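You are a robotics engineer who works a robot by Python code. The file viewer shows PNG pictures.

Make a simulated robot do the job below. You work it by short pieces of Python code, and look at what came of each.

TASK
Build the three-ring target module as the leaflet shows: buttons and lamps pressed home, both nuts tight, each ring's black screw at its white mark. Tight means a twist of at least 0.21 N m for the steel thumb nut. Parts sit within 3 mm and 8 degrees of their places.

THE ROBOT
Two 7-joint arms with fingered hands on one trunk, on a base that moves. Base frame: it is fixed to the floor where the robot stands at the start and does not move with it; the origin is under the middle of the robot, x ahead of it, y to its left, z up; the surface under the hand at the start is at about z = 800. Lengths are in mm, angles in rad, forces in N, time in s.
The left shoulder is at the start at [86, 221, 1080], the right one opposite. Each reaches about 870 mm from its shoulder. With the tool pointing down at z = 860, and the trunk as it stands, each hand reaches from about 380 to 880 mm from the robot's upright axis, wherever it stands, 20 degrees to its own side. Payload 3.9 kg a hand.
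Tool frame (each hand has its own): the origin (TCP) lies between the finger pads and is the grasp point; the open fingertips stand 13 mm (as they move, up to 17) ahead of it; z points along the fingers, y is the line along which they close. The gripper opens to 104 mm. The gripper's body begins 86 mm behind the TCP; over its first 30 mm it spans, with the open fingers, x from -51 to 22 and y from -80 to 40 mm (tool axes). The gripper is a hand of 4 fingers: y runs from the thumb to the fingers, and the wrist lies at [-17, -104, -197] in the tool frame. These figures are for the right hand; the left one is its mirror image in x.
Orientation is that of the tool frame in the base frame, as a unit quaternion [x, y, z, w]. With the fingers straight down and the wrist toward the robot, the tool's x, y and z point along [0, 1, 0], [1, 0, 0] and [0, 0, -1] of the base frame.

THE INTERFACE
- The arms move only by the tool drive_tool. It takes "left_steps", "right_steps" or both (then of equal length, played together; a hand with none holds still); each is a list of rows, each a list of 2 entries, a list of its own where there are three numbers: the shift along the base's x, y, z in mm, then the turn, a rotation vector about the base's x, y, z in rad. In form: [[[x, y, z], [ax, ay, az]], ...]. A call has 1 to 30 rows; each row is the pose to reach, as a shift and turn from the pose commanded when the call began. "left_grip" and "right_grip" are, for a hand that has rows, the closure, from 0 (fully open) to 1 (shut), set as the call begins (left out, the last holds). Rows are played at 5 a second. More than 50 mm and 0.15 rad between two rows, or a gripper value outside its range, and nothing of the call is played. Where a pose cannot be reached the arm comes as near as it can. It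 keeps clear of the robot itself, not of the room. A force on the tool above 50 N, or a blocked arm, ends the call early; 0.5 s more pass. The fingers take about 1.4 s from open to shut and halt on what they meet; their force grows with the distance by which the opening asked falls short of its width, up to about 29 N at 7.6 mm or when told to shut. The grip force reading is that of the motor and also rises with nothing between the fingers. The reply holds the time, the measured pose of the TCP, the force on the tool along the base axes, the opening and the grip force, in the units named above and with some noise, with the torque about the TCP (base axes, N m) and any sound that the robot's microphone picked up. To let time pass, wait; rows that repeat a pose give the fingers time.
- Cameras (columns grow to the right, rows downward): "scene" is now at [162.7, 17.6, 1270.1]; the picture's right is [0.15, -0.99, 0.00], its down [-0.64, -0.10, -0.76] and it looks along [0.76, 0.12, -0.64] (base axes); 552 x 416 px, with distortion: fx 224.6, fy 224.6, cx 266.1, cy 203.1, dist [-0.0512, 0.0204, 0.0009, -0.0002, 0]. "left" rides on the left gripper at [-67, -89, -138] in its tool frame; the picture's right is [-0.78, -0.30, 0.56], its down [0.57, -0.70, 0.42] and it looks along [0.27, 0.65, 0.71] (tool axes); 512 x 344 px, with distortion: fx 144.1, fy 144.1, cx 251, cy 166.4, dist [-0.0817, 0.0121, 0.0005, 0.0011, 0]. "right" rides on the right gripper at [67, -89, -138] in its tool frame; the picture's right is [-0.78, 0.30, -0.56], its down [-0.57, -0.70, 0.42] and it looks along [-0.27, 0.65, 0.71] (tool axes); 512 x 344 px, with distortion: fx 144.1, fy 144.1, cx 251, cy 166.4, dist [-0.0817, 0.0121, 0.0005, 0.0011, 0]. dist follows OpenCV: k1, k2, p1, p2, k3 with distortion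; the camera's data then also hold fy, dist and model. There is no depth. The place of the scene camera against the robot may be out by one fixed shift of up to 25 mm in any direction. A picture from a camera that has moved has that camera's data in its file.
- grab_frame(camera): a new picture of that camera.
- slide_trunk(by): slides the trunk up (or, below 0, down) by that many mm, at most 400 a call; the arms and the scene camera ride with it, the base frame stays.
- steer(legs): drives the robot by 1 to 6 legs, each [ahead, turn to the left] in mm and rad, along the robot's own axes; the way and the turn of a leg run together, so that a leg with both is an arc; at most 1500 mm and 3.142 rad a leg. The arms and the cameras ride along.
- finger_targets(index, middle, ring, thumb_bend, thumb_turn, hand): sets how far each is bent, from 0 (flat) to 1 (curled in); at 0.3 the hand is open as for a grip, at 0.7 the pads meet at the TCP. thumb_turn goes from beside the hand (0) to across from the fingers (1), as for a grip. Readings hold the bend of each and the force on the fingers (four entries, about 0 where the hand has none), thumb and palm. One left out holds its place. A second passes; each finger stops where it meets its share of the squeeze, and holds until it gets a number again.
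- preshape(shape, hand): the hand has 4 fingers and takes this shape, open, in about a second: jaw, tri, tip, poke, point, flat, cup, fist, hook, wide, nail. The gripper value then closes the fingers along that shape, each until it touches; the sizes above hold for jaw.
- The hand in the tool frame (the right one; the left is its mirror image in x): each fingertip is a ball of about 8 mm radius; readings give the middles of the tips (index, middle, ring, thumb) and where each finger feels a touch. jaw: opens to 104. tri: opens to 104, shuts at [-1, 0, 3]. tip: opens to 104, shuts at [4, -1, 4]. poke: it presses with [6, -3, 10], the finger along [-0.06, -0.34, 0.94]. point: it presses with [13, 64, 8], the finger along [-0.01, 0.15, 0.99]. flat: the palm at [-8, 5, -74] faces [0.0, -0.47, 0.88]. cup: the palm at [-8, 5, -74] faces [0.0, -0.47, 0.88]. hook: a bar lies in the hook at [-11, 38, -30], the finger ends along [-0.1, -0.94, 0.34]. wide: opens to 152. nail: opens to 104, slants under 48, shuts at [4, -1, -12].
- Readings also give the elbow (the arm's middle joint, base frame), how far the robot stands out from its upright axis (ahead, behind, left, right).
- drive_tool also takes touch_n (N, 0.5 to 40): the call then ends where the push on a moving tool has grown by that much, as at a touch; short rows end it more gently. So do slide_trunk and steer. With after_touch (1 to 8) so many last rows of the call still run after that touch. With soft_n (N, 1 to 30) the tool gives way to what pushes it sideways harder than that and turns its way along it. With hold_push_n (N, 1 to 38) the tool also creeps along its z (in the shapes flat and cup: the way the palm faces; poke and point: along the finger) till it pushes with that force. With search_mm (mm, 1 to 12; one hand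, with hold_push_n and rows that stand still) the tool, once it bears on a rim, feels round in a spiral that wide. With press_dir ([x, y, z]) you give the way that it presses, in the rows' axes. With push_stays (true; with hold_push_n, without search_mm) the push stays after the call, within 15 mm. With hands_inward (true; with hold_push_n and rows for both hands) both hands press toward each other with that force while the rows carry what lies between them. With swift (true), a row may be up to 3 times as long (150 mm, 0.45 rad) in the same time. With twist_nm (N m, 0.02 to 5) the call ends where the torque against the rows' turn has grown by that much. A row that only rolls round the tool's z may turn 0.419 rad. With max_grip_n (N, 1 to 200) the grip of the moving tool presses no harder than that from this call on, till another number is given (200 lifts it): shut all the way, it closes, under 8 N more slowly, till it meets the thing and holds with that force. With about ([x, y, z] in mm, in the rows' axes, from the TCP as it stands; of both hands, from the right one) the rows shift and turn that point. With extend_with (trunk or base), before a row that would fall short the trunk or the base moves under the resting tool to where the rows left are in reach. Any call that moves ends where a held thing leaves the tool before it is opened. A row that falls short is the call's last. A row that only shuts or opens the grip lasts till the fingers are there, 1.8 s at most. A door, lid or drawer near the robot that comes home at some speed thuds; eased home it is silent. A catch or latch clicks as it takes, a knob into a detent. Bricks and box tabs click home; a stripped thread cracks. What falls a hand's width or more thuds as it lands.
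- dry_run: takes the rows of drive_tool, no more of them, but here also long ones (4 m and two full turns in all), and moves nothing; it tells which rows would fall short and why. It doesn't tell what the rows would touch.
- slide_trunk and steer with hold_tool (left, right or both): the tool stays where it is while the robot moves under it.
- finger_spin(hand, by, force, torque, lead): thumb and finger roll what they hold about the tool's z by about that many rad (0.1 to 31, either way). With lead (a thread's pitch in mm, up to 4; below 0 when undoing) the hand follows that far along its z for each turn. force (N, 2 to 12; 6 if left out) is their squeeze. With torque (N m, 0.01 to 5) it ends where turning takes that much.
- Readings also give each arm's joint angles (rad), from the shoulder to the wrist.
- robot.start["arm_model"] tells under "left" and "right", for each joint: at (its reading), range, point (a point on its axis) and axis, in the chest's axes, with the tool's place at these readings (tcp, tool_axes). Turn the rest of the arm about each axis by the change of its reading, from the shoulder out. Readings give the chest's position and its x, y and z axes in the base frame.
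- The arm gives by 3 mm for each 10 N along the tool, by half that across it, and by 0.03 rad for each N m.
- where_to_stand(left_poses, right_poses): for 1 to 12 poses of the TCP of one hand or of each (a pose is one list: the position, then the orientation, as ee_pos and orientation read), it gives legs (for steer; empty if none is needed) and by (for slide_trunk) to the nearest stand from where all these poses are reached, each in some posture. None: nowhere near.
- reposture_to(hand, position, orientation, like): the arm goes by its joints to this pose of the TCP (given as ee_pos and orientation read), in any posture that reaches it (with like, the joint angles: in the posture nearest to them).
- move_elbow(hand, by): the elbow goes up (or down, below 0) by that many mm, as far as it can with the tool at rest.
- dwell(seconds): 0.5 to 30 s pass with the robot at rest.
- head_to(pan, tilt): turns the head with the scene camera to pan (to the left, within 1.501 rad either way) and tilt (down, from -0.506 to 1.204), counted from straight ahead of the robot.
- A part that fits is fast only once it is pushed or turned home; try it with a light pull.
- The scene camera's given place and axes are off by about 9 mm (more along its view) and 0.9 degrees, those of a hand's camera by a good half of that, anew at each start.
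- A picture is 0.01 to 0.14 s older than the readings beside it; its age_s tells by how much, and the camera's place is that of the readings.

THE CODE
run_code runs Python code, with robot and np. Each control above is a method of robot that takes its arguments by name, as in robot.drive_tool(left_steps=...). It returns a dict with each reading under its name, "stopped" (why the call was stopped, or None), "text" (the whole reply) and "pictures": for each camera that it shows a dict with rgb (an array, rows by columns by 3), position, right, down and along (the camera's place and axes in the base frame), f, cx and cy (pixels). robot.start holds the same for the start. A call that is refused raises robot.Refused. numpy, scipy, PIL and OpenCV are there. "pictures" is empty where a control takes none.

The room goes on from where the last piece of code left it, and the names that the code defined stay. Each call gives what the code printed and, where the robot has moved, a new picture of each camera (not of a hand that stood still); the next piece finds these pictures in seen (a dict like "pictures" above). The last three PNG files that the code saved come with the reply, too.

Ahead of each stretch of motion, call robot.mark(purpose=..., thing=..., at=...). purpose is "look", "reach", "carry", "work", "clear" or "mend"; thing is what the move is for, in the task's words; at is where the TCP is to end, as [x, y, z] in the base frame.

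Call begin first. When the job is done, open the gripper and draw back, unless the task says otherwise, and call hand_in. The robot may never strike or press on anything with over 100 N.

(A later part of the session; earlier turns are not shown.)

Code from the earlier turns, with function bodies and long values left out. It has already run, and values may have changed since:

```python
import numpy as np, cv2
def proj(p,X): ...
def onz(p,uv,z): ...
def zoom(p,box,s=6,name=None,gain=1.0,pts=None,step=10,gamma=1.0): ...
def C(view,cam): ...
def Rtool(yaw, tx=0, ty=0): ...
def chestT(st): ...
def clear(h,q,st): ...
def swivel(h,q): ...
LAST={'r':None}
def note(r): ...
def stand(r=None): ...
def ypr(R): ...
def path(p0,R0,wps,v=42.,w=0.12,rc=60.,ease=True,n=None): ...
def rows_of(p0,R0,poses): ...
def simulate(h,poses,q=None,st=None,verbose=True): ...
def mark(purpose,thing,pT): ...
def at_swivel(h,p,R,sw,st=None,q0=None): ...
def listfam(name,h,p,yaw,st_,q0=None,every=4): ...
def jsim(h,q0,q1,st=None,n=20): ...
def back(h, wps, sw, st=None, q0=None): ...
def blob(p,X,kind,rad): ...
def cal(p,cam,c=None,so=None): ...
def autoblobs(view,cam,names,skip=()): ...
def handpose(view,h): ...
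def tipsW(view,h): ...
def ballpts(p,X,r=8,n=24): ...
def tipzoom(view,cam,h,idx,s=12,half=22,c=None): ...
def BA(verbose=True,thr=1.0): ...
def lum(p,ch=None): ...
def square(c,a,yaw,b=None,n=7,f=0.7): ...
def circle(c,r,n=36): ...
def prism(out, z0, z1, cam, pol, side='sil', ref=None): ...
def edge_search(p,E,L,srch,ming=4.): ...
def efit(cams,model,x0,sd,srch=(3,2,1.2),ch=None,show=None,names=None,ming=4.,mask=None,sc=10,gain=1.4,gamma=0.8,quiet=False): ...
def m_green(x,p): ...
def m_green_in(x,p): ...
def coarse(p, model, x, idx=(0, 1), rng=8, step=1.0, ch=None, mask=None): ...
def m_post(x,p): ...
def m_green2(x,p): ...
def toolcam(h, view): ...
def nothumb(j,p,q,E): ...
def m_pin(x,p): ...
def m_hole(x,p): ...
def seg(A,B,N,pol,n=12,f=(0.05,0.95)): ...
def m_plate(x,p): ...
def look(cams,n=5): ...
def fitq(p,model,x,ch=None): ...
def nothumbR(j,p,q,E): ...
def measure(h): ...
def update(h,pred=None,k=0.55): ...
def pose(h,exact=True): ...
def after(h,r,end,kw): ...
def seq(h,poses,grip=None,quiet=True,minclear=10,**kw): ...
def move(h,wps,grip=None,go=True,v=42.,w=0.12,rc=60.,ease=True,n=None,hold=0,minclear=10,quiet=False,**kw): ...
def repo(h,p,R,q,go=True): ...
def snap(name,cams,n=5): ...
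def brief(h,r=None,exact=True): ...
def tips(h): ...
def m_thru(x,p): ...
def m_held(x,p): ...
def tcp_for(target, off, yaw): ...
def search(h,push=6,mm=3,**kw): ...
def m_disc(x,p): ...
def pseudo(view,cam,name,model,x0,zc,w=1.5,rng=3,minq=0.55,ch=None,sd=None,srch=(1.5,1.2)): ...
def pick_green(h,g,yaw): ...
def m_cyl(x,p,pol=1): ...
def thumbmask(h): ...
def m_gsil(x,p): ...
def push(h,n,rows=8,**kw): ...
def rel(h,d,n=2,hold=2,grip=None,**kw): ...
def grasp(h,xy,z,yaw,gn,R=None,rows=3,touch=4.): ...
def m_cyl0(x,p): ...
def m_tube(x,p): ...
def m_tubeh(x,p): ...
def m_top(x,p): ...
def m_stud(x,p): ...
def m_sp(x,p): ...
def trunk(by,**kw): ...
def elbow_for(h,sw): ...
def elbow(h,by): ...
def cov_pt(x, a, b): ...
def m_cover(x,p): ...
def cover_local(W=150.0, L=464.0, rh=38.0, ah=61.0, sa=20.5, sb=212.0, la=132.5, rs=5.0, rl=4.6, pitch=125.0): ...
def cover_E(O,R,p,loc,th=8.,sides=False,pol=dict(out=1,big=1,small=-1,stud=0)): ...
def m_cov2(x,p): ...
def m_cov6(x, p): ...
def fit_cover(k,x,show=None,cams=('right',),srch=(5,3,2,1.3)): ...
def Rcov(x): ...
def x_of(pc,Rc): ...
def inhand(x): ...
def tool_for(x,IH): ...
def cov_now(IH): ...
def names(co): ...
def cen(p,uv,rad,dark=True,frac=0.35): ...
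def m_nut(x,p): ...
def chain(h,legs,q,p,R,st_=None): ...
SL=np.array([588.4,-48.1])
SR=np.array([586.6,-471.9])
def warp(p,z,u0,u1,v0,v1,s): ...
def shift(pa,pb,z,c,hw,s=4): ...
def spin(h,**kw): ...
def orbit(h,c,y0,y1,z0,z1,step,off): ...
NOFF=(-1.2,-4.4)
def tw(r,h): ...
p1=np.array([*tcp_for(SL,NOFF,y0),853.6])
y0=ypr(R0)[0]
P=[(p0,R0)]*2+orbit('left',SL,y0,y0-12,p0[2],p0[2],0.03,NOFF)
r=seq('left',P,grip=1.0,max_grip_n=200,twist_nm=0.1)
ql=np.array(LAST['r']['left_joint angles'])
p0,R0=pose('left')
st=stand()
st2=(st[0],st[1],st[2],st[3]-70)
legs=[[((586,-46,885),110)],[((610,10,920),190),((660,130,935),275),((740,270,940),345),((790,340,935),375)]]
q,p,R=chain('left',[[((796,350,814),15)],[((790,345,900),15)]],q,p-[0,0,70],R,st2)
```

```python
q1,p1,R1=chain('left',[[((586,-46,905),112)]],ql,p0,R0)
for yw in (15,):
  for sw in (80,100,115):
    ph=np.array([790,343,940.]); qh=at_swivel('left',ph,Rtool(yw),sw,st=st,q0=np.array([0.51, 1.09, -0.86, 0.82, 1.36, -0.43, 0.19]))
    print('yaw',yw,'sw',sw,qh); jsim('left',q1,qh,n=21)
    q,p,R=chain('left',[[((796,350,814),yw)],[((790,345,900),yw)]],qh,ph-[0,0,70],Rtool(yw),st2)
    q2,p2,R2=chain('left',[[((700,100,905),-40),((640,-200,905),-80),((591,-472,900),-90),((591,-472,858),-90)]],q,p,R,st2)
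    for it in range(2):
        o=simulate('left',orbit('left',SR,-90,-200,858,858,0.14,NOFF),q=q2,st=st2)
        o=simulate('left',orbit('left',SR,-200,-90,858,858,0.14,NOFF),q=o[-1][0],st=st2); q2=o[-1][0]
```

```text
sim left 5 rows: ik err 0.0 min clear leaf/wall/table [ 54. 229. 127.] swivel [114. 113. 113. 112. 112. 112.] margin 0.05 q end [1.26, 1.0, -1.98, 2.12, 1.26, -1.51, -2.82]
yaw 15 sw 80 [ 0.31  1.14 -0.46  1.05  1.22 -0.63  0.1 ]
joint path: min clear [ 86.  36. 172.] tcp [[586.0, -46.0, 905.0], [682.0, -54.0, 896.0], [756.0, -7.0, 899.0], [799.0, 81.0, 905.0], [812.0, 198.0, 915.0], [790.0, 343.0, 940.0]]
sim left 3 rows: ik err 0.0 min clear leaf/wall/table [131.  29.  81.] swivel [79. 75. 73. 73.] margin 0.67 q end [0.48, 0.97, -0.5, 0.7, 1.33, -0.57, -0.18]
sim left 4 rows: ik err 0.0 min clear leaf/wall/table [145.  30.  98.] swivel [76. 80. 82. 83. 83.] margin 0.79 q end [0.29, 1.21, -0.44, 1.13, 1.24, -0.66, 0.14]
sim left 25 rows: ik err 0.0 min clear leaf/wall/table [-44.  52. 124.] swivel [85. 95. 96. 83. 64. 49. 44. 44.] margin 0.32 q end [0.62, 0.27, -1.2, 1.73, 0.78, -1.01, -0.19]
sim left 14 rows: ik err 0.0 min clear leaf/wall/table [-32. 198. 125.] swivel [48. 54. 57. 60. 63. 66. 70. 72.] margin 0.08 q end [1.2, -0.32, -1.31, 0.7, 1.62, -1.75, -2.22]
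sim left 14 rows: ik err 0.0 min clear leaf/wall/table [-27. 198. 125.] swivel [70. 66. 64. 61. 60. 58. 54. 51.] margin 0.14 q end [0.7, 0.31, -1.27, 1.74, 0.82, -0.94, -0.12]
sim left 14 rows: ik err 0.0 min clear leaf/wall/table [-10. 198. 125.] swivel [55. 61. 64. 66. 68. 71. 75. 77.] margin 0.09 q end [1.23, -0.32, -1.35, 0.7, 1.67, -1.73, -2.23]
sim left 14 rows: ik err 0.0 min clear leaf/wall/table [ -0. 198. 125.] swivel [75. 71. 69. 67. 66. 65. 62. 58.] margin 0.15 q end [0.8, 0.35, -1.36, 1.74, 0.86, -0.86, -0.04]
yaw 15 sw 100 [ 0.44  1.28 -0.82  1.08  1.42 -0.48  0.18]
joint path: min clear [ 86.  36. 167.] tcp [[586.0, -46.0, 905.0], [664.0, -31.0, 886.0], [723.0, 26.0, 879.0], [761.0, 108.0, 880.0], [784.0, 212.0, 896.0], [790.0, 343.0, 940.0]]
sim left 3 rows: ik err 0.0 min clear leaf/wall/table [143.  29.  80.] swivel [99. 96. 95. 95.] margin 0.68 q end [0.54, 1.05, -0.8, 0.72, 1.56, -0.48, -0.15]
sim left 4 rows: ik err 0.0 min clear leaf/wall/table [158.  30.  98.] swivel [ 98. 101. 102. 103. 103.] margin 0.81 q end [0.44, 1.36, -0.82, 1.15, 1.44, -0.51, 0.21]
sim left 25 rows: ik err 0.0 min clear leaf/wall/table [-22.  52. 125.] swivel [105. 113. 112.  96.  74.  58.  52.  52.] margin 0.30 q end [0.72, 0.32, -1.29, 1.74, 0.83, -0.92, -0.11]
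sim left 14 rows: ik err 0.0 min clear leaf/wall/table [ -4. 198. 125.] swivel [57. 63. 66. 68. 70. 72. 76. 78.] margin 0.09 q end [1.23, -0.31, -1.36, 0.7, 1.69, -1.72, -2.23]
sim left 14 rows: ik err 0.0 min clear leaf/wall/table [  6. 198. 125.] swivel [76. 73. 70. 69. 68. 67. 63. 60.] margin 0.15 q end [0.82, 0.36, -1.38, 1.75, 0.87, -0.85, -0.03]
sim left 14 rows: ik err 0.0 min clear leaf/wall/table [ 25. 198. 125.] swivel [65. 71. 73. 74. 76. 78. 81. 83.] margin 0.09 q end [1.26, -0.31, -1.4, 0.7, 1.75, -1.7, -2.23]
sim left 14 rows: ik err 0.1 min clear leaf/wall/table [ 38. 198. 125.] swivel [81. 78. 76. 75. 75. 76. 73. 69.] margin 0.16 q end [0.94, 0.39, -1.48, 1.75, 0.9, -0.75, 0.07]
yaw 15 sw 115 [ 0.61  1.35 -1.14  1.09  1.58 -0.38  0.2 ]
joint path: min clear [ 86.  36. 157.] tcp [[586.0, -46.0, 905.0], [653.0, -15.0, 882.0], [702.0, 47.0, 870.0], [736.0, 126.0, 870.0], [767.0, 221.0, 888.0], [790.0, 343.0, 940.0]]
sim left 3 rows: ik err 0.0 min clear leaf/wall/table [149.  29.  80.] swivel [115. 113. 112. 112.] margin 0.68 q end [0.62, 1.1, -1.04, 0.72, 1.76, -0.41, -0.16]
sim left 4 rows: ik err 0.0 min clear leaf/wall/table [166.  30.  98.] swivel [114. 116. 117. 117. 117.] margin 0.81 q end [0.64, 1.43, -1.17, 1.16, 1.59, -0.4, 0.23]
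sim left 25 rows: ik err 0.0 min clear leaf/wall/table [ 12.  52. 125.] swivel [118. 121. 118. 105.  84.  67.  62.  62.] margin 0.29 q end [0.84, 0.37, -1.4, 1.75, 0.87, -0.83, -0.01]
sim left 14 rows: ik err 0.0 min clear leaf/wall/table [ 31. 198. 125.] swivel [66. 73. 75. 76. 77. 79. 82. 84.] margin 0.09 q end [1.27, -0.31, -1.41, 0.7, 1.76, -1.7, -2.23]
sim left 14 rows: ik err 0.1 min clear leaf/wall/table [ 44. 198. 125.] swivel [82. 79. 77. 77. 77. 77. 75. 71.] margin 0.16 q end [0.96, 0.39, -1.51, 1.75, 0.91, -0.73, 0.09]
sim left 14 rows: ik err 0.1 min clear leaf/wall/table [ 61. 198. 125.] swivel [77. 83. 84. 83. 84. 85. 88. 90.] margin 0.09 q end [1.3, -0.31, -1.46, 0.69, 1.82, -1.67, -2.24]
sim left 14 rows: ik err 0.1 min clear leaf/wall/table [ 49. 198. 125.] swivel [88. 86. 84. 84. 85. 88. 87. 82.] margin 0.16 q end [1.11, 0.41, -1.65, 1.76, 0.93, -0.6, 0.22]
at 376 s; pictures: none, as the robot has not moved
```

```python
q1,p1,R1=chain('left',[[((590,-42,930),120)]],ql,p0,R0)
QH={}
for sw in (125,132,140):
    yw=15; ph=np.array([790,343,945.]); qh=at_swivel('left',ph,Rtool(yw),sw,st=st,q0=np.array([0.51, 1.09, -0.86, 0.82, 1.36, -0.43, 0.19])); QH[sw]=qh
    print('yaw',yw,'sw',sw,qh); jsim('left',q1,qh,n=21)
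    q,p,R=chain('left',[[((796,350,814),yw)],[((790,345,900),yw)]],qh,ph-[0,0,70],Rtool(yw),st2)
    q2,p2,R2=chain('left',[[((700,100,905),-40),((640,-200,905),-85),((591,-472,900),-97),((591,-472,858),-97)]],q,p,R,st2)
    for it in range(2):
        o=simulate('left',orbit('left',SR,-97,-200,858,858,0.14,NOFF),q=q2,st=st2)
        o=simulate('left',orbit('left',SR,-200,-97,858,858,0.14,NOFF),q=o[-1][0],st=st2); q2=o[-1][0]
```

```text
sim left 7 rows: ik err 0.0 min clear leaf/wall/table [ 54. 218. 127.] swivel [114. 113. 113. 113. 112. 112. 112. 112.] margin 0.04 q end [1.29, 1.05, -1.93, 2.14, 1.38, -1.53, -2.77]
yaw 15 sw 125 [ 0.74  1.39 -1.37  1.1   1.7  -0.32  0.2 ]
joint path: min clear [ 81.  36. 172.] tcp [[590.0, -42.0, 930.0], [649.0, -4.0, 903.0], [693.0, 59.0, 886.0], [728.0, 134.0, 881.0], [762.0, 226.0, 896.0], [790.0, 343.0, 945.0]]
sim left 4 rows: ik err 0.0 min clear leaf/wall/table [152.  29.  81.] swivel [124. 124. 122. 122. 122.] margin 0.67 q end [0.68, 1.11, -1.18, 0.71, 1.9, -0.38, -0.2]
sim left 4 rows: ik err 0.1 min clear leaf/wall/table [168.  30.  98.] swivel [123. 125. 125. 125. 125.] margin 0.81 q end [0.8, 1.45, -1.41, 1.17, 1.71, -0.34, 0.21]
sim left 25 rows: ik err 0.1 min clear leaf/wall/table [ 48.  52. 125.] swivel [125. 125. 121. 109.  92.  77.  72.  72.] margin 0.31 q end [0.98, 0.38, -1.48, 1.73, 1.06, -0.74, -0.13]
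sim left 13 rows: ik err 0.1 min clear leaf/wall/table [ 62. 198. 125.] swivel [77. 80. 80. 81. 82. 84. 88. 88.] margin 0.09 q end [1.28, -0.31, -1.44, 0.7, 1.8, -1.68, -2.24]
sim left 13 rows: ik err 0.1 min clear leaf/wall/table [ 59. 198. 125.] swivel [86. 83. 82. 81. 82. 84. 82. 82.] margin 0.16 q end [1.1, 0.39, -1.6, 1.73, 1.11, -0.63, -0.04]
sim left 13 rows: ik err 0.1 min clear leaf/wall/table [ 73. 198. 125.] swivel [87. 90. 88. 87. 88. 90. 94. 94.] margin 0.09 q end [1.31, -0.31, -1.49, 0.69, 1.86, -1.66, -2.24]
sim left 13 rows: ik err 0.1 min clear leaf/wall/table [ 59. 198. 125.] swivel [92. 89. 88. 88. 90. 94. 94. 94.] margin 0.16 q end [1.26, 0.39, -1.75, 1.73, 1.14, -0.48, 0.07]
yaw 15 sw 132 [ 0.88  1.39 -1.58  1.1   1.84 -0.26  0.15]
joint path: min clear [ 81.  36. 168.] tcp [[590.0, -42.0, 930.0], [642.0, 3.0, 901.0], [682.0, 66.0, 883.0], [716.0, 140.0, 878.0], [754.0, 228.0, 893.0], [790.0, 343.0, 945.0]]
sim left 4 rows: ik err 0.0 min clear leaf/wall/table [153.  29.  81.] swivel [133. 132. 131. 131. 131.] margin 0.66 q end [0.73, 1.12, -1.29, 0.69, 2.02, -0.36, -0.25]
sim left 4 rows: ik err 0.1 min clear leaf/wall/table [169.  30.  98.] swivel [131. 133. 133. 133. 133.] margin 0.80 q end [0.94, 1.45, -1.62, 1.16, 1.83, -0.29, 0.17]
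sim left 25 rows: ik err 0.0 min clear leaf/wall/table [ 51.  52. 125.] swivel [132. 128. 124. 113.  98.  84.  79.  79.] margin 0.31 q end [1.07, 0.4, -1.57, 1.73, 1.1, -0.66, -0.07]
sim left 13 rows: ik err 0.1 min clear leaf/wall/table [ 73. 198. 125.] swivel [84. 87. 86. 85. 86. 89. 92. 92.] margin 0.09 q end [1.31, -0.31, -1.48, 0.69, 1.84, -1.67, -2.24]
sim left 13 rows: ik err 0.1 min clear leaf/wall/table [ 59. 198. 125.] swivel [90. 87. 86. 86. 88. 91. 91. 91.] margin 0.16 q end [1.22, 0.39, -1.71, 1.73, 1.14, -0.52, 0.04]
sim left 13 rows: ik err 0.1 min clear leaf/wall/table [ 73. 198. 125.] swivel [98. 97. 94. 92. 92. 94. 98. 98.] margin 0.09 q end [1.33, -0.31, -1.52, 0.68, 1.9, -1.65, -2.25]
sim left 13 rows: ik err 0.0 min clear leaf/wall/table [ 59. 198. 125.] swivel [ 96.  93.  92.  93.  96. 102. 105. 105.] margin 0.16 q end [1.4, 0.36, -1.89, 1.73, 1.14, -0.35, 0.2]
yaw 15 sw 140 [ 1.    1.38 -1.76  1.08  2.02 -0.23  0.06]
joint path: min clear [ 81.  36. 164.] tcp [[590.0, -42.0, 930.0], [635.0, 7.0, 899.0], [670.0, 71.0, 881.0], [705.0, 142.0, 875.0], [748.0, 228.0, 891.0], [790.0, 343.0, 945.0]]
sim left 4 rows: ik err 0.0 min clear leaf/wall/table [153.  29.  81.] swivel [140. 139. 138. 138. 138.] margin 0.63 q end [0.78, 1.12, -1.39, 0.67, 2.15, -0.35, -0.3]
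sim left 4 rows: ik err 0.0 min clear leaf/wall/table [170.  30.  98.] swivel [138. 140. 140. 139. 139.] margin 0.74 q end [1.07, 1.44, -1.8, 1.15, 1.99, -0.25, 0.1]
sim left 25 rows: ik err 0.0 min clear leaf/wall/table [ 51.  52. 125.] swivel [138. 131. 126. 116. 103.  90.  86.  86.] margin 0.31 q end [1.16, 0.4, -1.65, 1.73, 1.12, -0.58, -0.01]
sim left 13 rows: ik err 0.1 min clear leaf/wall/table [ 73. 198. 125.] swivel [92. 94. 91. 90. 90. 92. 96. 96.] margin 0.09 q end [1.32, -0.31, -1.5, 0.69, 1.88, -1.66, -2.25]
sim left 13 rows: ik err 0.0 min clear leaf/wall/table [ 59. 198. 125.] swivel [94. 91. 90. 90. 93. 98. 99. 99.] margin 0.16 q end [1.33, 0.38, -1.82, 1.73, 1.15, -0.41, 0.13]
sim left 13 rows: ik err 0.1 min clear leaf/wall/table [ 73. 198. 125.] swivel [109. 103.  97.  95.  95.  97. 101. 101.] margin 0.09 q end [1.35, -0.31, -1.54, 0.68, 1.94, -1.64, -2.26]
sim left 13 rows: ik err 0.0 min clear leaf/wall/table [ 59. 198. 125.] swivel [ 98.  96.  95.  96.  99. 108. 112. 112.] margin 0.16 q end [1.49, 0.33, -1.98, 1.72, 1.1, -0.24, 0.33]
at 376 s; pictures: none, as the robot has not moved
```

```python
mark('clear','thumb nut',[590,-42,930])
p0,R0=pose('left')
poses=[(p0,Rtool(91)),(p0+[0,0,1],Rtool(93)),(p0+[0,0,3],Rtool(94)),(p0+[1,1,16],Rtool(99)),(p0+[3,2,40],Rtool(106)),(p0+[5,4,63],Rtool(113)),(np.array([590,-42,930.]),Rtool(120))]
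r=seq('left',poses,grip=1-48/104,quiet=False)
ph=np.array([791,346,945.]); qh=at_swivel('left',ph,Rtool(15),128,st=stand(),q0=QH[125])
mark('reach','thumb nut',[797,350,814])
r=repo('left',ph,Rtool(15),qh)
r=trunk(-70)
k=look(['scene','left','right']); pl=C(k,'left')
a=proj(pl,np.array([796,346,814.5])); zoom(pl,(int(a[0])-35,int(a[1])-28,int(a[0])+35,int(a[1])+28),s=12,name='a.png',gain=1.6,gamma=0.8,pts=[a])
```

```text
sim left 7 rows: ik err 0.0 min clear leaf/wall/table [ 51. 218. 120.] swivel [114. 114. 114. 113. 113. 112. 112. 112.] margin 0.04 q end [1.29, 1.06, -1.93, 2.14, 1.38, -1.54, -2.77]
L t 377.3 [589.84 -41.45 929.97] ypr [119.87   0.18   0.05] F [-0.22  0.52 -0.3 ] M [-0.03, 0.01, 0.0] gap 48.7 gf 0.0 [0.0, 0.1, 0.0, 0.0, 0.1, 0.0] sw 112 q6 -1.53 mg 0.22
joint path: min clear [ 81.  33. 172.] tcp [[591.0, -41.0, 932.0], [650.0, 3.0, 902.0], [694.0, 71.0, 885.0], [730.0, 151.0, 882.0], [768.0, 251.0, 903.0]]
L t 380.8 [791.24 346.   945.34] ypr [15.07 -0.01 -0.16] F [-0.32  0.02  0.5 ] M [-0.03, 0.01, 0.01] gap 48.7 gf 0.0 [0.0, 0.1, 0.0, 0.1, 0.1, 0.0] sw 125 q6 -0.33 mg 1.04
L t 382.2 [791.21 346.19 876.09] ypr [15.   -0.01 -0.2 ] F [-0.11  0.26 -0.7 ] M [0.02, -0.01, 0.0] gap 48.7 gf 0.1 [0.0, 0.0, 0.1, 0.0, 0.1, 0.1] sw 125 q6 -0.33 mg 1.04
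R t 382.2 [ 651.17 -701.04  904.09] ypr [ 0.05 -0.    0.4 ] F [ 0.58  0.09 -1.4 ] M [0.01, 0.04, 0.02] gap 51.4 gf 0.1 [0.0, 0.1, 0.1, 0.0, 0.0, 0.0] sw 124 q6 -0.29 mg 0.45
(np.float64(209.39722930363422), np.float64(-291.2951258774531), np.float64(-0.023481776934763887), np.float64(1284.7))
at 382 s; pictures: scene, right, left, a.png
```

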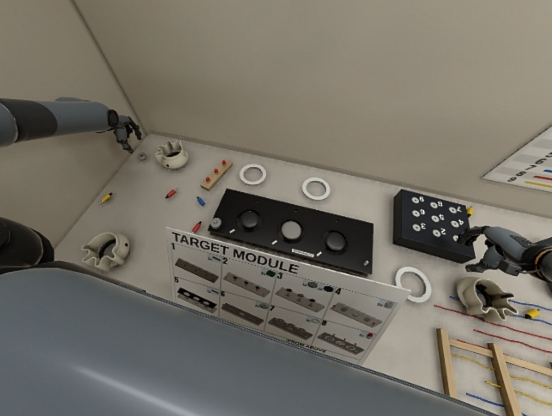

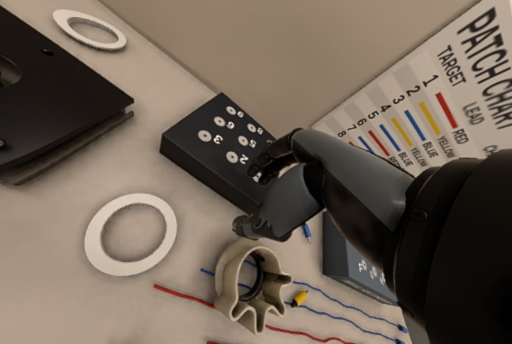

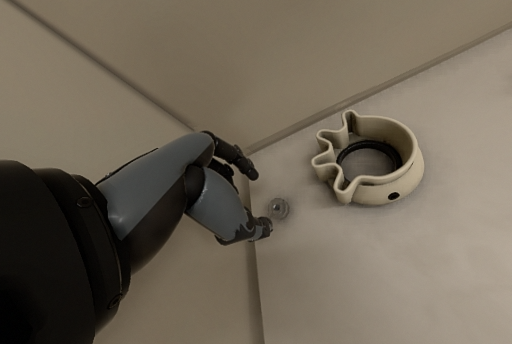

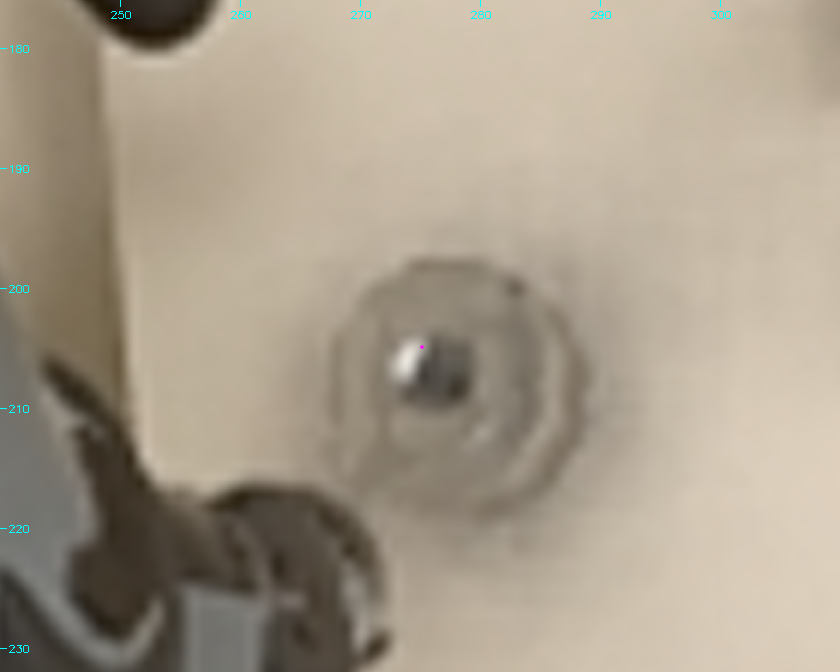

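```python
X=onz(pl,np.array([276.0,207.0]),814.4); print(X)
x_=efit([pl],m_cyl,[X[0],X[1],800.4,14,15],[2,2,0.2,0.5,0.3],names=['u','v','z0','h','r'],ming=1.5,srch=(2,1.3),show='a.png')
N2=(X[:2]+x_[:2])/2; assert np.linalg.norm(X[:2]-x_[:2])<2.5
yaw=15; xy=tcp_for(N2,NOFF,yaw); print(N2,xy)
mark('reach','thumb nut',[*xy,814])
r=move('left',[((*xy,845),Rtool(yaw)),((*xy,825),Rtool(yaw))],v=22,rc=15)
r=grasp('left',xy,814.2,yaw,14)
```

```text
[792.55 345.29 814.4 ]
fit u=792.1(0.2), v=345.2(0.3), z0=800.4(0.2), h=13.9(0.5), r=15.1(0.2) | n,mad [(38, 0.18)]
[792.34 345.26] [792.36 349.82]
sim left 4 rows: ik err 0.1 min clear leaf/wall/table [166.  30.  92.] swivel [125. 125. 124. 124. 124.] margin 0.78 q end [0.69, 1.19, -1.26, 0.82, 1.88, -0.35, -0.1]
L t 383.5 [792.57 349.55 823.47] ypr [14.96  0.07  0.13] F [-0.17  0.93  0.4 ] M [-0.0, 0.04, -0.01] gap 48.7 gf 0.1 [0.0, 0.0, 0.1, 0.1, 0.0, 0.0] sw 123 q6 -0.35 mg 0.78
L t 384.6 [792.   350.22 814.52] ypr [14.99  0.06  0.13] F [-0.67 -0.06  1.1 ] M [0.0, 0.0, 0.03] gap 48.7 gf 0.1 [0.0, 0.1, 0.0, 0.1, 0.0, 0.1] sw 123 q6 -0.36 mg 0.73
L t 386.7 [792.06 350.12 814.45] ypr [14.97  0.08  0.17] F [-0.3   0.33 -0.2 ] M [-0.02, 0.04, -0.01] gap 24.7 gf 14.4 [12.6, 0.1, 0.0, 0.0, 12.7, 0.0] sw 122 q6 -0.36 mg 0.73
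   > left_touch: [[-6.6, 12.9, 4.7], -, -, [-1.3, -17.0, 2.3]]
tips [[-8.1, 17.6, 4.3], [10.9, -3.6, -53.6], [30.0, -5.9, -61.8], [1.8, -22.9, 3.3]]
at 387 s; pictures: scene, left, a.png
```

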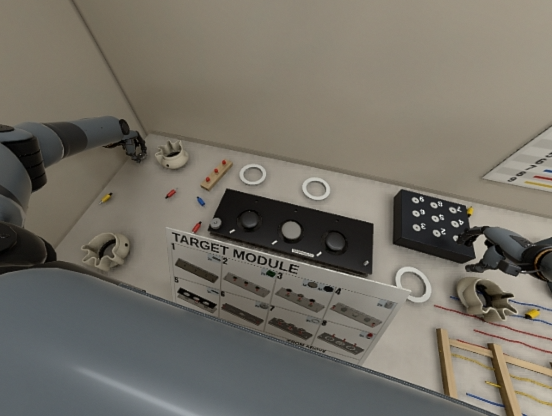

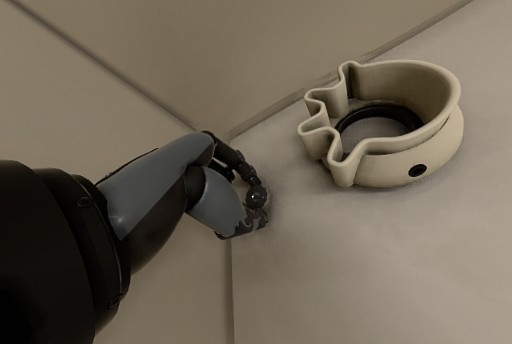

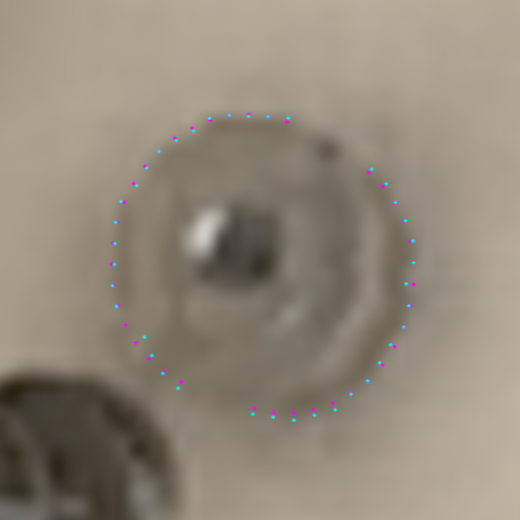

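```python
kB=look(['left']); kB_hover=k
yaw=-97; xy2=tcp_for(SR,(-1.6,-4.0),yaw)
mark('carry','thumb nut',[*xy2,859])
p0,R0=pose('left')
r=move('left',[((p0[0]-4,p0[1]-2,900),Rtool(15)),((700,100,910),Rtool(-40)),((640,-200,905),Rtool(-85)),((*xy2,900),Rtool(yaw)),((*xy2,881),Rtool(yaw))],rc=50,v=46,w=0.13)
k=look(['scene','left','right']); pl=C(k,'left'); print(tips('left'))
a=proj(pl,np.array([*SR,870.])); zoom(pl,(int(a[0])-35,int(a[1])-28,int(a[0])+40,int(a[1])+35),s=12,name='a.png',gain=1.6,gamma=0.8,pts=[proj(pl,np.array([*SR,z])) for z in (838.5,854,pose('left')[0][2])])
```

```text
sim left 24 rows: ik err 0.0 min clear leaf/wall/table [ 49.  30. 104.] swivel [124. 125. 123. 111.  92.  76.  72.] margin 0.31 q end [1.0, 0.4, -1.45, 1.77, 1.07, -0.78, -0.1]
L t 392.0 [ 590.51 -474.15  880.31] ypr [-96.84  -0.26  -0.11] F [ 0.39 -0.37 -1.2 ] M [-0.0, 0.02, -0.04] gap 25.3 gf 14.0 [13.0, 0.0, 0.0, 0.0, 13.0, 0.0] sw 71 q6 -0.78 mg 0.75
   > left_touch: [[-7.6, 12.9, 4.0], -, -, [-1.2, -16.6, 2.5]]
[[-8.1, 17.6, 4.3], [11.4, -3.7, -57.1], [30.3, -3.5, -64.9], [1.8, -22.9, 3.3]]
at 392 s; pictures: scene, left, a.png
```

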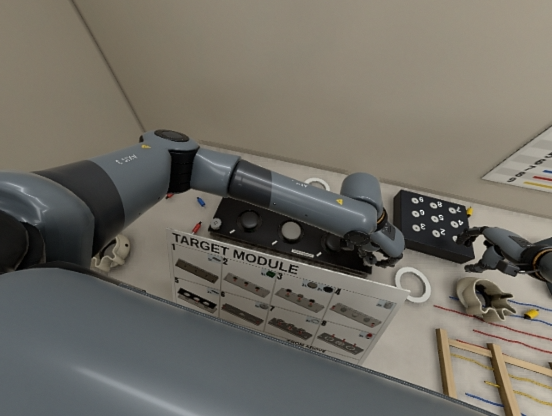

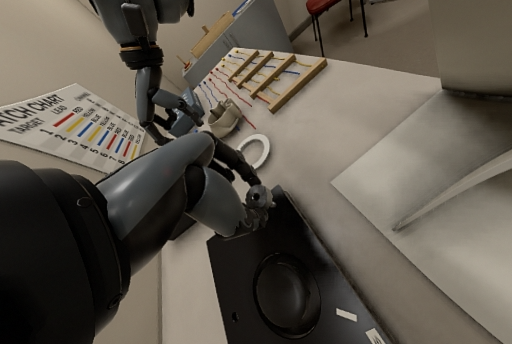

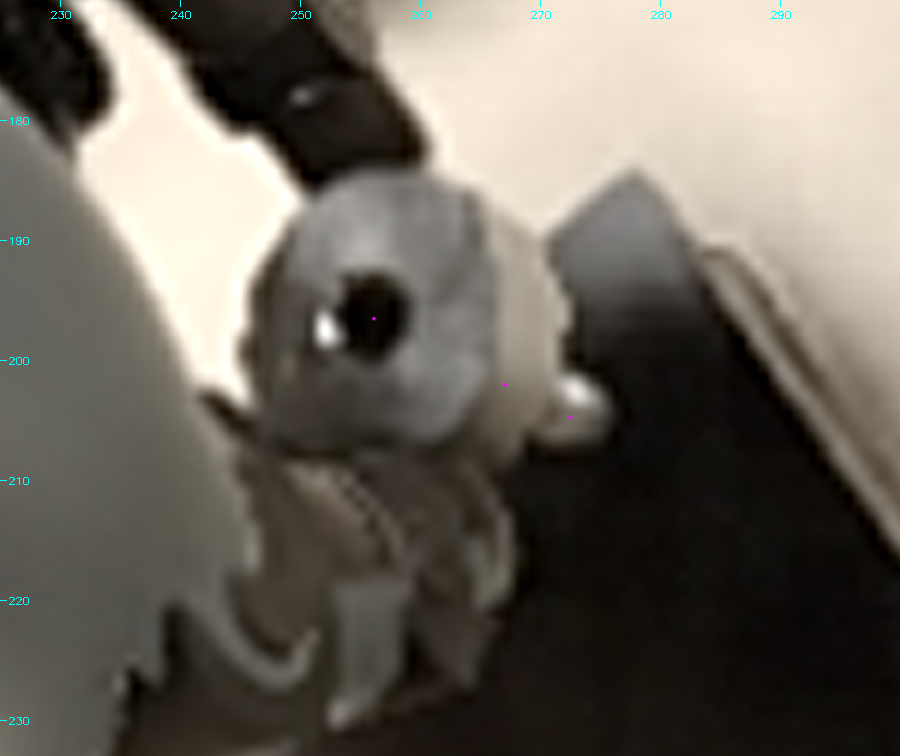

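```python
p0,R0=pose('left')
X=onz(pl,np.array([255.5,196.6]),p0[2]); S_=onz(pl,np.array([272.7,204.4]),838.5); print(X,S_)
d=np.clip((SR+S_[:2])/2-X[:2],-1.2,1.2); print(d)
poses=[(p0+[*(d*0.6),-4],R0),(p0+[*d,-8],R0)]+[(p0+[*d,-z],R0) for z in np.arange(10,26,1.5)]
r=seq('left',poses,touch_n=3.0)
k=look(['left']); pl=C(k,'left'); zoom(pl,(223,170,298,233),s=12,name='a.png',gain=1.6,gamma=0.8,pts=[proj(pl,np.array([*SR,z])) for z in (838.5,854,pose('left')[0][2]+0.2)])
```

```text
[ 587.33 -472.35  880.31] [ 586.06 -472.09  838.5 ]
[-1.    0.36]
L t 394.9 [ 589.97 -474.07  858.95] ypr [-96.71  -0.54  -0.18] F [ 3.25 -1.84 -2.  ] M [-0.04, -0.02, -0.03] gap 25.3 gf 14.1 [13.2, 0.0, 0.1, 0.0, 13.3, 0.0] sw 71 q6 -0.74 mg 0.78
   > left_touch: [[-7.2, 14.2, 3.5], -, -, [-2.0, -16.4, 3.7]]
   > stopped in row 12 (left hand): the force on the tool changed by as much as was asked; the commanded pose now lies on the row's line, as far along as the tool got
at 395 s; pictures: scene, left, a.png
```

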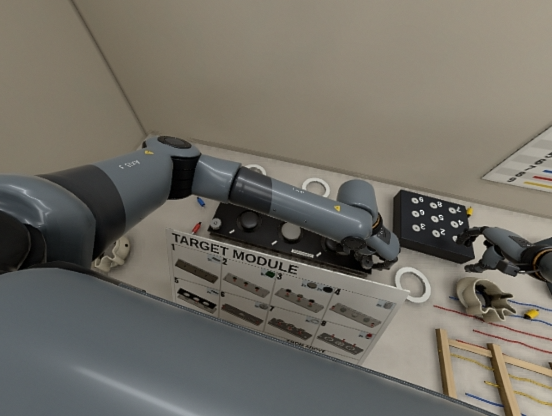

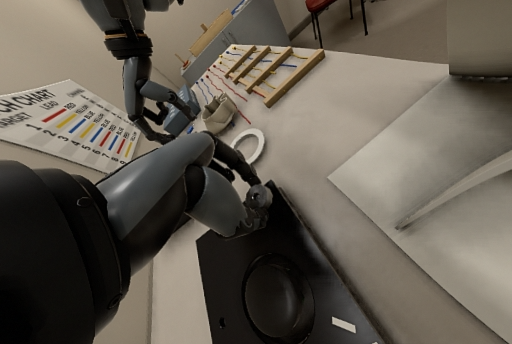

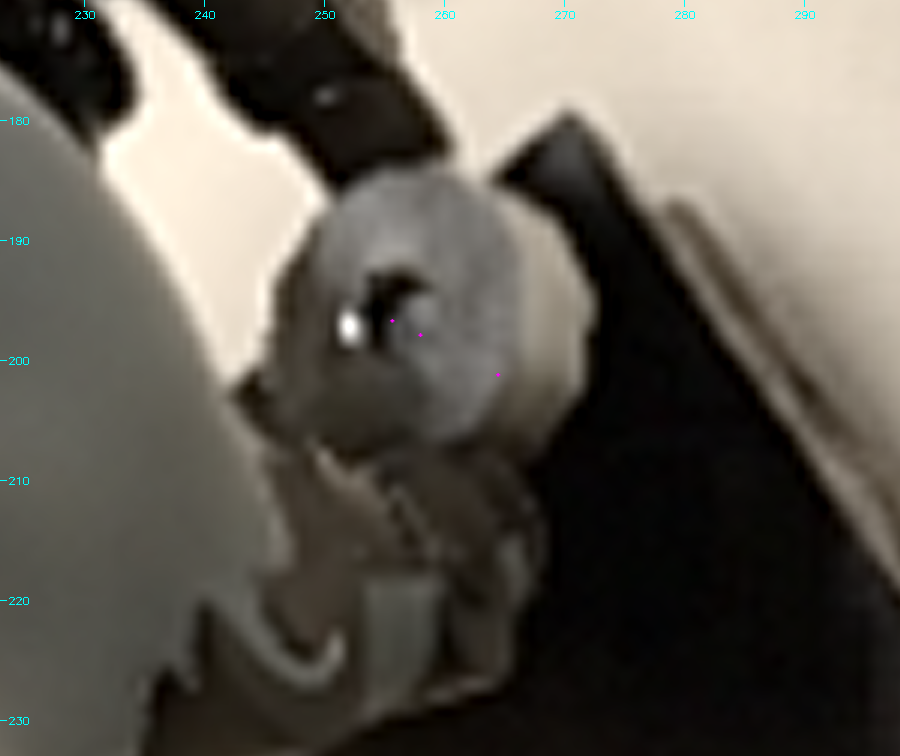

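```python
SRk=np.array([586.6,-472.3]); NO2=(-1.4,-4.4)
def eased(y0,y1,step):
    tot=abs(np.radians(y1-y0)); n=int(np.ceil(tot/step))+1
    w=np.ones(n); w[0]=w[-1]=0.55; return y0+(y1-y0)*np.cumsum(w)/w.sum()
def npose(c,y,z): return (np.array([*tcp_for(c,NO2,y),z]),Rtool(y))
def fwd(c,y1,dz,first=False,step=0.2,tw_=0.15,grip=0.745):
    p0,R0=pose('left'); y0=ypr(R0)[0]; y0=y0-360 if y0>0 else y0
    ys=eased(y0,y1,step); P=[npose(c,y,ZN[0]-dz*(y-y0)/(y1-y0)) for y in ys]
    if not first: P=[(p0,R0)]+P
    kw={'swift':True} if step>0.148 else {}
    r=seq('left',P,grip=None if first else grip,twist_nm=tw_,**({} if first else {'max_grip_n':200}),**kw); ZN[0]-=dz; return r
def bck(c,y1,step=0.27):
    p0,R0=pose('left'); y0=ypr(R0)[0]; y0=y0-360 if y0>0 else y0
    P=[(p0,R0)]+[npose(c,y,ZN[0]) for y in eased(y0,y1,step)]
    return seq('left',P,grip=1-39/104,swift=True,max_grip_n=200)
mark('work','thumb nut',[*tcp_for(SRk,NO2,-150),853.3])
ZN=[858.5]
r=fwd(SRk,-198,0.9,first=True,step=0.14)
r=bck(SRk,-95)
ZN[0]=858.3
r=fwd(SRk,-198,0.43)
r=bck(SRk,-95)
k=look(['left']); pl=C(k,'left'); zoom(pl,(223,170,298,233),s=12,name='a.png',gain=1.6,gamma=0.8,pts=[proj(pl,np.array([*SRk,z])) for z in (838.5,854,859)])
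```

```text
L t 398.0 [ 583.08 -476.29  858.24] ypr [163.47   0.02  -0.01] F [-3.27  1.52 -1.7 ] M [0.01, 0.08, 0.02] gap 25.3 gf 13.9 [15.0, 0.0, 0.0, 0.0, 11.8, 0.0] sw 88 q6 -1.64 mg 0.13
   > left_touch: [[-7.2, 13.9, 4.0], -, -, [-1.1, -16.8, 1.4]]
   > left hand out of reach, approached as far as the arm can: row 14 (row 14: the arm would meet the robot's body; short by 0.0 mm and 0.052 rad)
L t 401.0 [ 590.6  -473.94  858.19] ypr [-94.23   0.22  -0.09] F [ 0.61 -0.35 -0.4 ] M [0.01, -0.03, -0.02] gap 40.8 gf 0.1 [0.0, 0.0, 0.1, 0.1, 0.1, 0.0] sw 83 q6 -0.61 mg 0.78
L t 404.4 [ 584.01 -476.45  857.19] ypr [164.54   0.07   0.09] F [-2.86 -2.3   0.  ] M [0.01, 0.01, 0.04] gap 29.2 gf 11.3 [10.2, 0.0, 0.1, 0.0, 9.1, 0.0] sw 89 q6 -1.62 mg 0.15
   > left_touch: [[-7.9, 15.2, 4.3], -, -, [-2.2, -16.0, 2.0]]
   > left hand out of reach, approached as far as the arm can: row 12 (row 12: the arm would meet the robot's body; short by 0.0 mm and 0.07 rad)
L t 407.5 [ 590.96 -473.65  858.57] ypr [-93.8    0.05  -0.  ] F [-0.67 -0.59 -0.3 ] M [-0.03, -0.01, 0.02] gap 40.1 gf 0.0 [0.1, 0.0, 0.0, 0.1, 0.0, 0.0] sw 88 q6 -0.54 mg 0.77
at 407 s; pictures: scene, left, a.png
```

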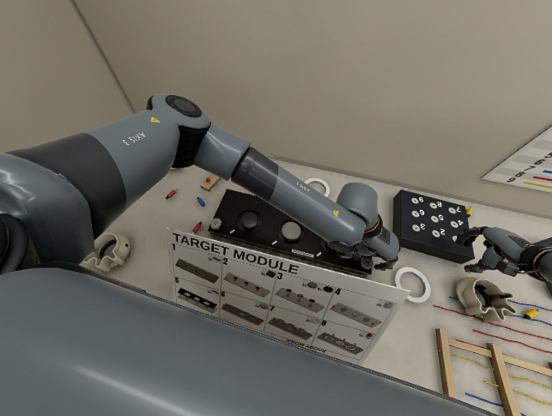

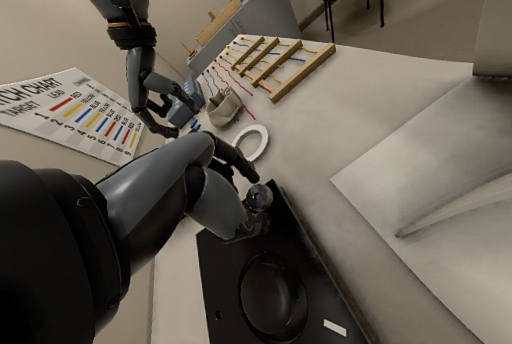

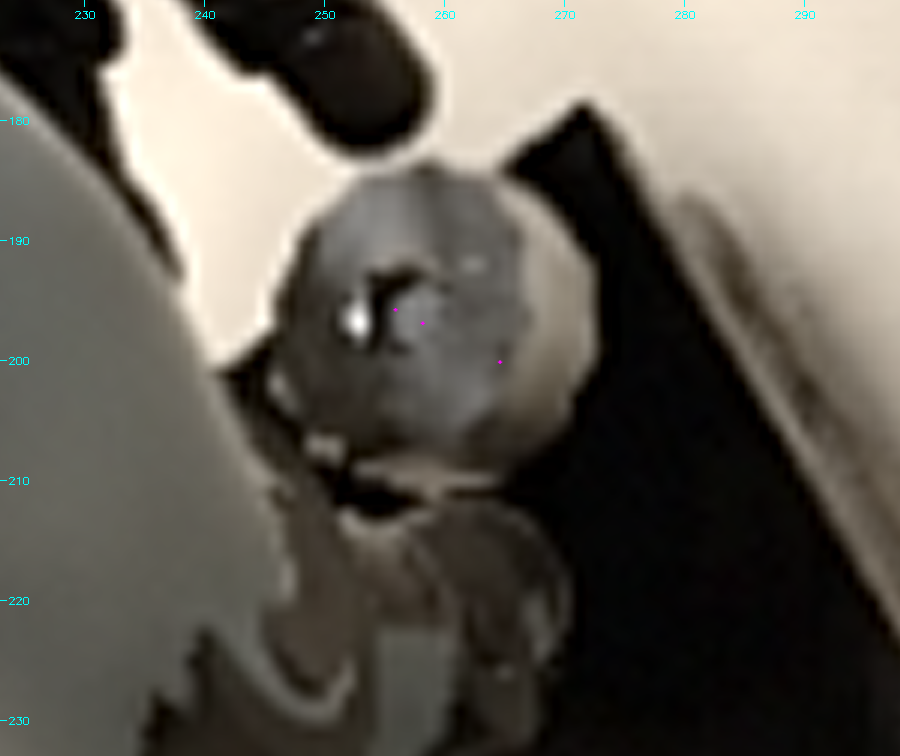

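```python
def strokes(n):
    for i in range(n):
        r=fwd(SRk,-188,min(0.40,max(0,ZN[0]-853.5)))
        if r['stopped'] or r['left_torque'][2]>0.12: print('twist!',r['left_torque'],r['stopped']); return True
        r=bck(SRk,-93)
        q_=np.array(r['left_joint angles'])
        if r['stopped'] or clear('left',q_,stand())[0]<25 or abs(q_[5])<0.15: print('check',q_); return False
    return False
done=strokes(6); print(ZN)
k=look(['left']); pl=C(k,'left'); zoom(pl,(223,170,298,233),s=12,name='a.png',gain=1.6,gamma=0.8,pts=[proj(pl,np.array([*SRk,z])) for z in (838.5,854,859)])
```

```text
L t 410.8 [ 584.61 -476.91  857.73] ypr [172.6   -0.07   0.05] F [-1.32  0.74 -0.1 ] M [-0.01, 0.0, 0.06] gap 28.2 gf 7.9 [9.3, 0.1, 0.0, 0.0, 8.3, 0.0] sw 93 q6 -1.54 mg 0.19
   > left_touch: [[-8.9, 15.0, 3.9], -, -, [0.2, -15.7, 2.0]]
L t 413.9 [ 590.98 -473.09  857.59] ypr [-92.76   0.22  -0.  ] F [ 0.91  0.39 -0.2 ] M [0.01, -0.0, 0.01] gap 39.9 gf 0.0 [0.0, 0.0, 0.1, 0.1, 0.1, 0.0] sw 91 q6 -0.50 mg 0.78
L t 417.2 [ 584.56 -476.82  856.93] ypr [172.11  -0.16   0.1 ] F [-1.   -0.89 -0.4 ] M [-0.01, 0.05, 0.0] gap 27.7 gf 4.8 [3.4, 0.0, 0.1, 0.0, 2.7, 0.0] sw 92 q6 -1.56 mg 0.18
   > left_touch: [[-8.2, 15.3, 4.2], -, -, [-0.2, -14.8, 2.5]]
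L t 420.3 [ 591.53 -473.64  857.35] ypr [-92.93   0.11  -0.18] F [-0.52 -0.22  0.3 ] M [-0.02, -0.0, 0.0] gap 38.4 gf 0.1 [0.1, 0.0, 0.1, 0.0, 0.1, 0.0] sw 95 q6 -0.45 mg 0.77
L t 423.8 [ 584.3  -476.54  856.31] ypr [171.94  -0.06   0.12] F [0.65 0.82 0.5 ] M [0.0, 0.0, 0.0] gap 27.0 gf 3.0 [3.9, 0.0, 0.0, 0.0, 4.0, 0.0] sw 95 q6 -1.54 mg 0.18
   > left_touch: [[-7.4, 15.3, 4.2], -, -, [-1.0, -15.6, 3.5]]
L t 426.9 [ 590.6  -474.15  856.4 ] ypr [-92.9    0.06  -0.06] F [-0.3   1.41 -0.1 ] M [-0.01, -0.02, 0.02] gap 38.6 gf 0.0 [0.1, 0.0, 0.0, 0.0, 0.1, 0.0] sw 89 q6 -0.52 mg 0.78
L t 430.0 [ 584.45 -476.95  856.23] ypr [171.85  -0.     0.17] F [-2.79 -0.5  -0.4 ] M [-0.01, 0.03, 0.0] gap 26.7 gf 3.5 [6.2, 0.1, 0.0, 0.0, 4.1, 0.1] sw 92 q6 -1.56 mg 0.18
   > left_touch: [[-7.8, 15.2, 3.9], -, -, [0.0, -14.2, 2.5]]
L t 433.0 [ 591.03 -473.71  856.28] ypr [-92.98  -0.03   0.02] F [ 0.33 -0.24 -0.3 ] M [-0.02, -0.06, -0.01] gap 39.0 gf 0.1 [0.1, 0.1, 0.1, 0.0, 0.1, 0.1] sw 94 q6 -0.47 mg 0.77
L t 435.9 [ 584.01 -476.7   855.64] ypr [172.    -0.15   0.03] F [-1.76 -0.91  0.4 ] M [-0.0, 0.05, 0.01] gap 28.7 gf 4.7 [3.1, 0.0, 0.0, 0.0, 1.9, 0.1] sw 93 q6 -1.56 mg 0.18
   > left_touch: [[-7.8, 15.4, 4.3], -, -, [-1.0, -16.1, 3.5]]
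L t 439.1 [ 591.52 -473.72  855.95] ypr [-92.88   0.05  -0.21] F [0.8  0.11 0.7 ] M [-0.04, 0.01, 0.0] gap 38.6 gf 0.1 [0.1, 0.0, 0.1, 0.0, 0.1, 0.0] sw 90 q6 -0.52 mg 0.79
L t 442.1 [ 584.47 -476.95  855.4 ] ypr [171.97  -0.12   0.13] F [-3.03  0.24  0.4 ] M [-0.01, 0.03, 0.07] gap 26.8 gf 2.8 [5.8, 0.0, 0.0, 0.0, 3.4, 0.1] sw 92 q6 -1.56 mg 0.18
   > left_touch: [[-7.6, 15.1, 4.0], -, -, [0.2, -15.2, 3.1]]
L t 445.2 [ 591.27 -473.38  855.84] ypr [-92.97   0.25  -0.14] F [ 0.43  0.26 -0.4 ] M [0.01, 0.02, 0.02] gap 37.5 gf 0.0 [0.0, 0.0, 0.0, 0.0, 0.0, 0.0] sw 94 q6 -0.47 mg 0.79
[855.4700000000001]
at 445 s; pictures: scene, a.png
```

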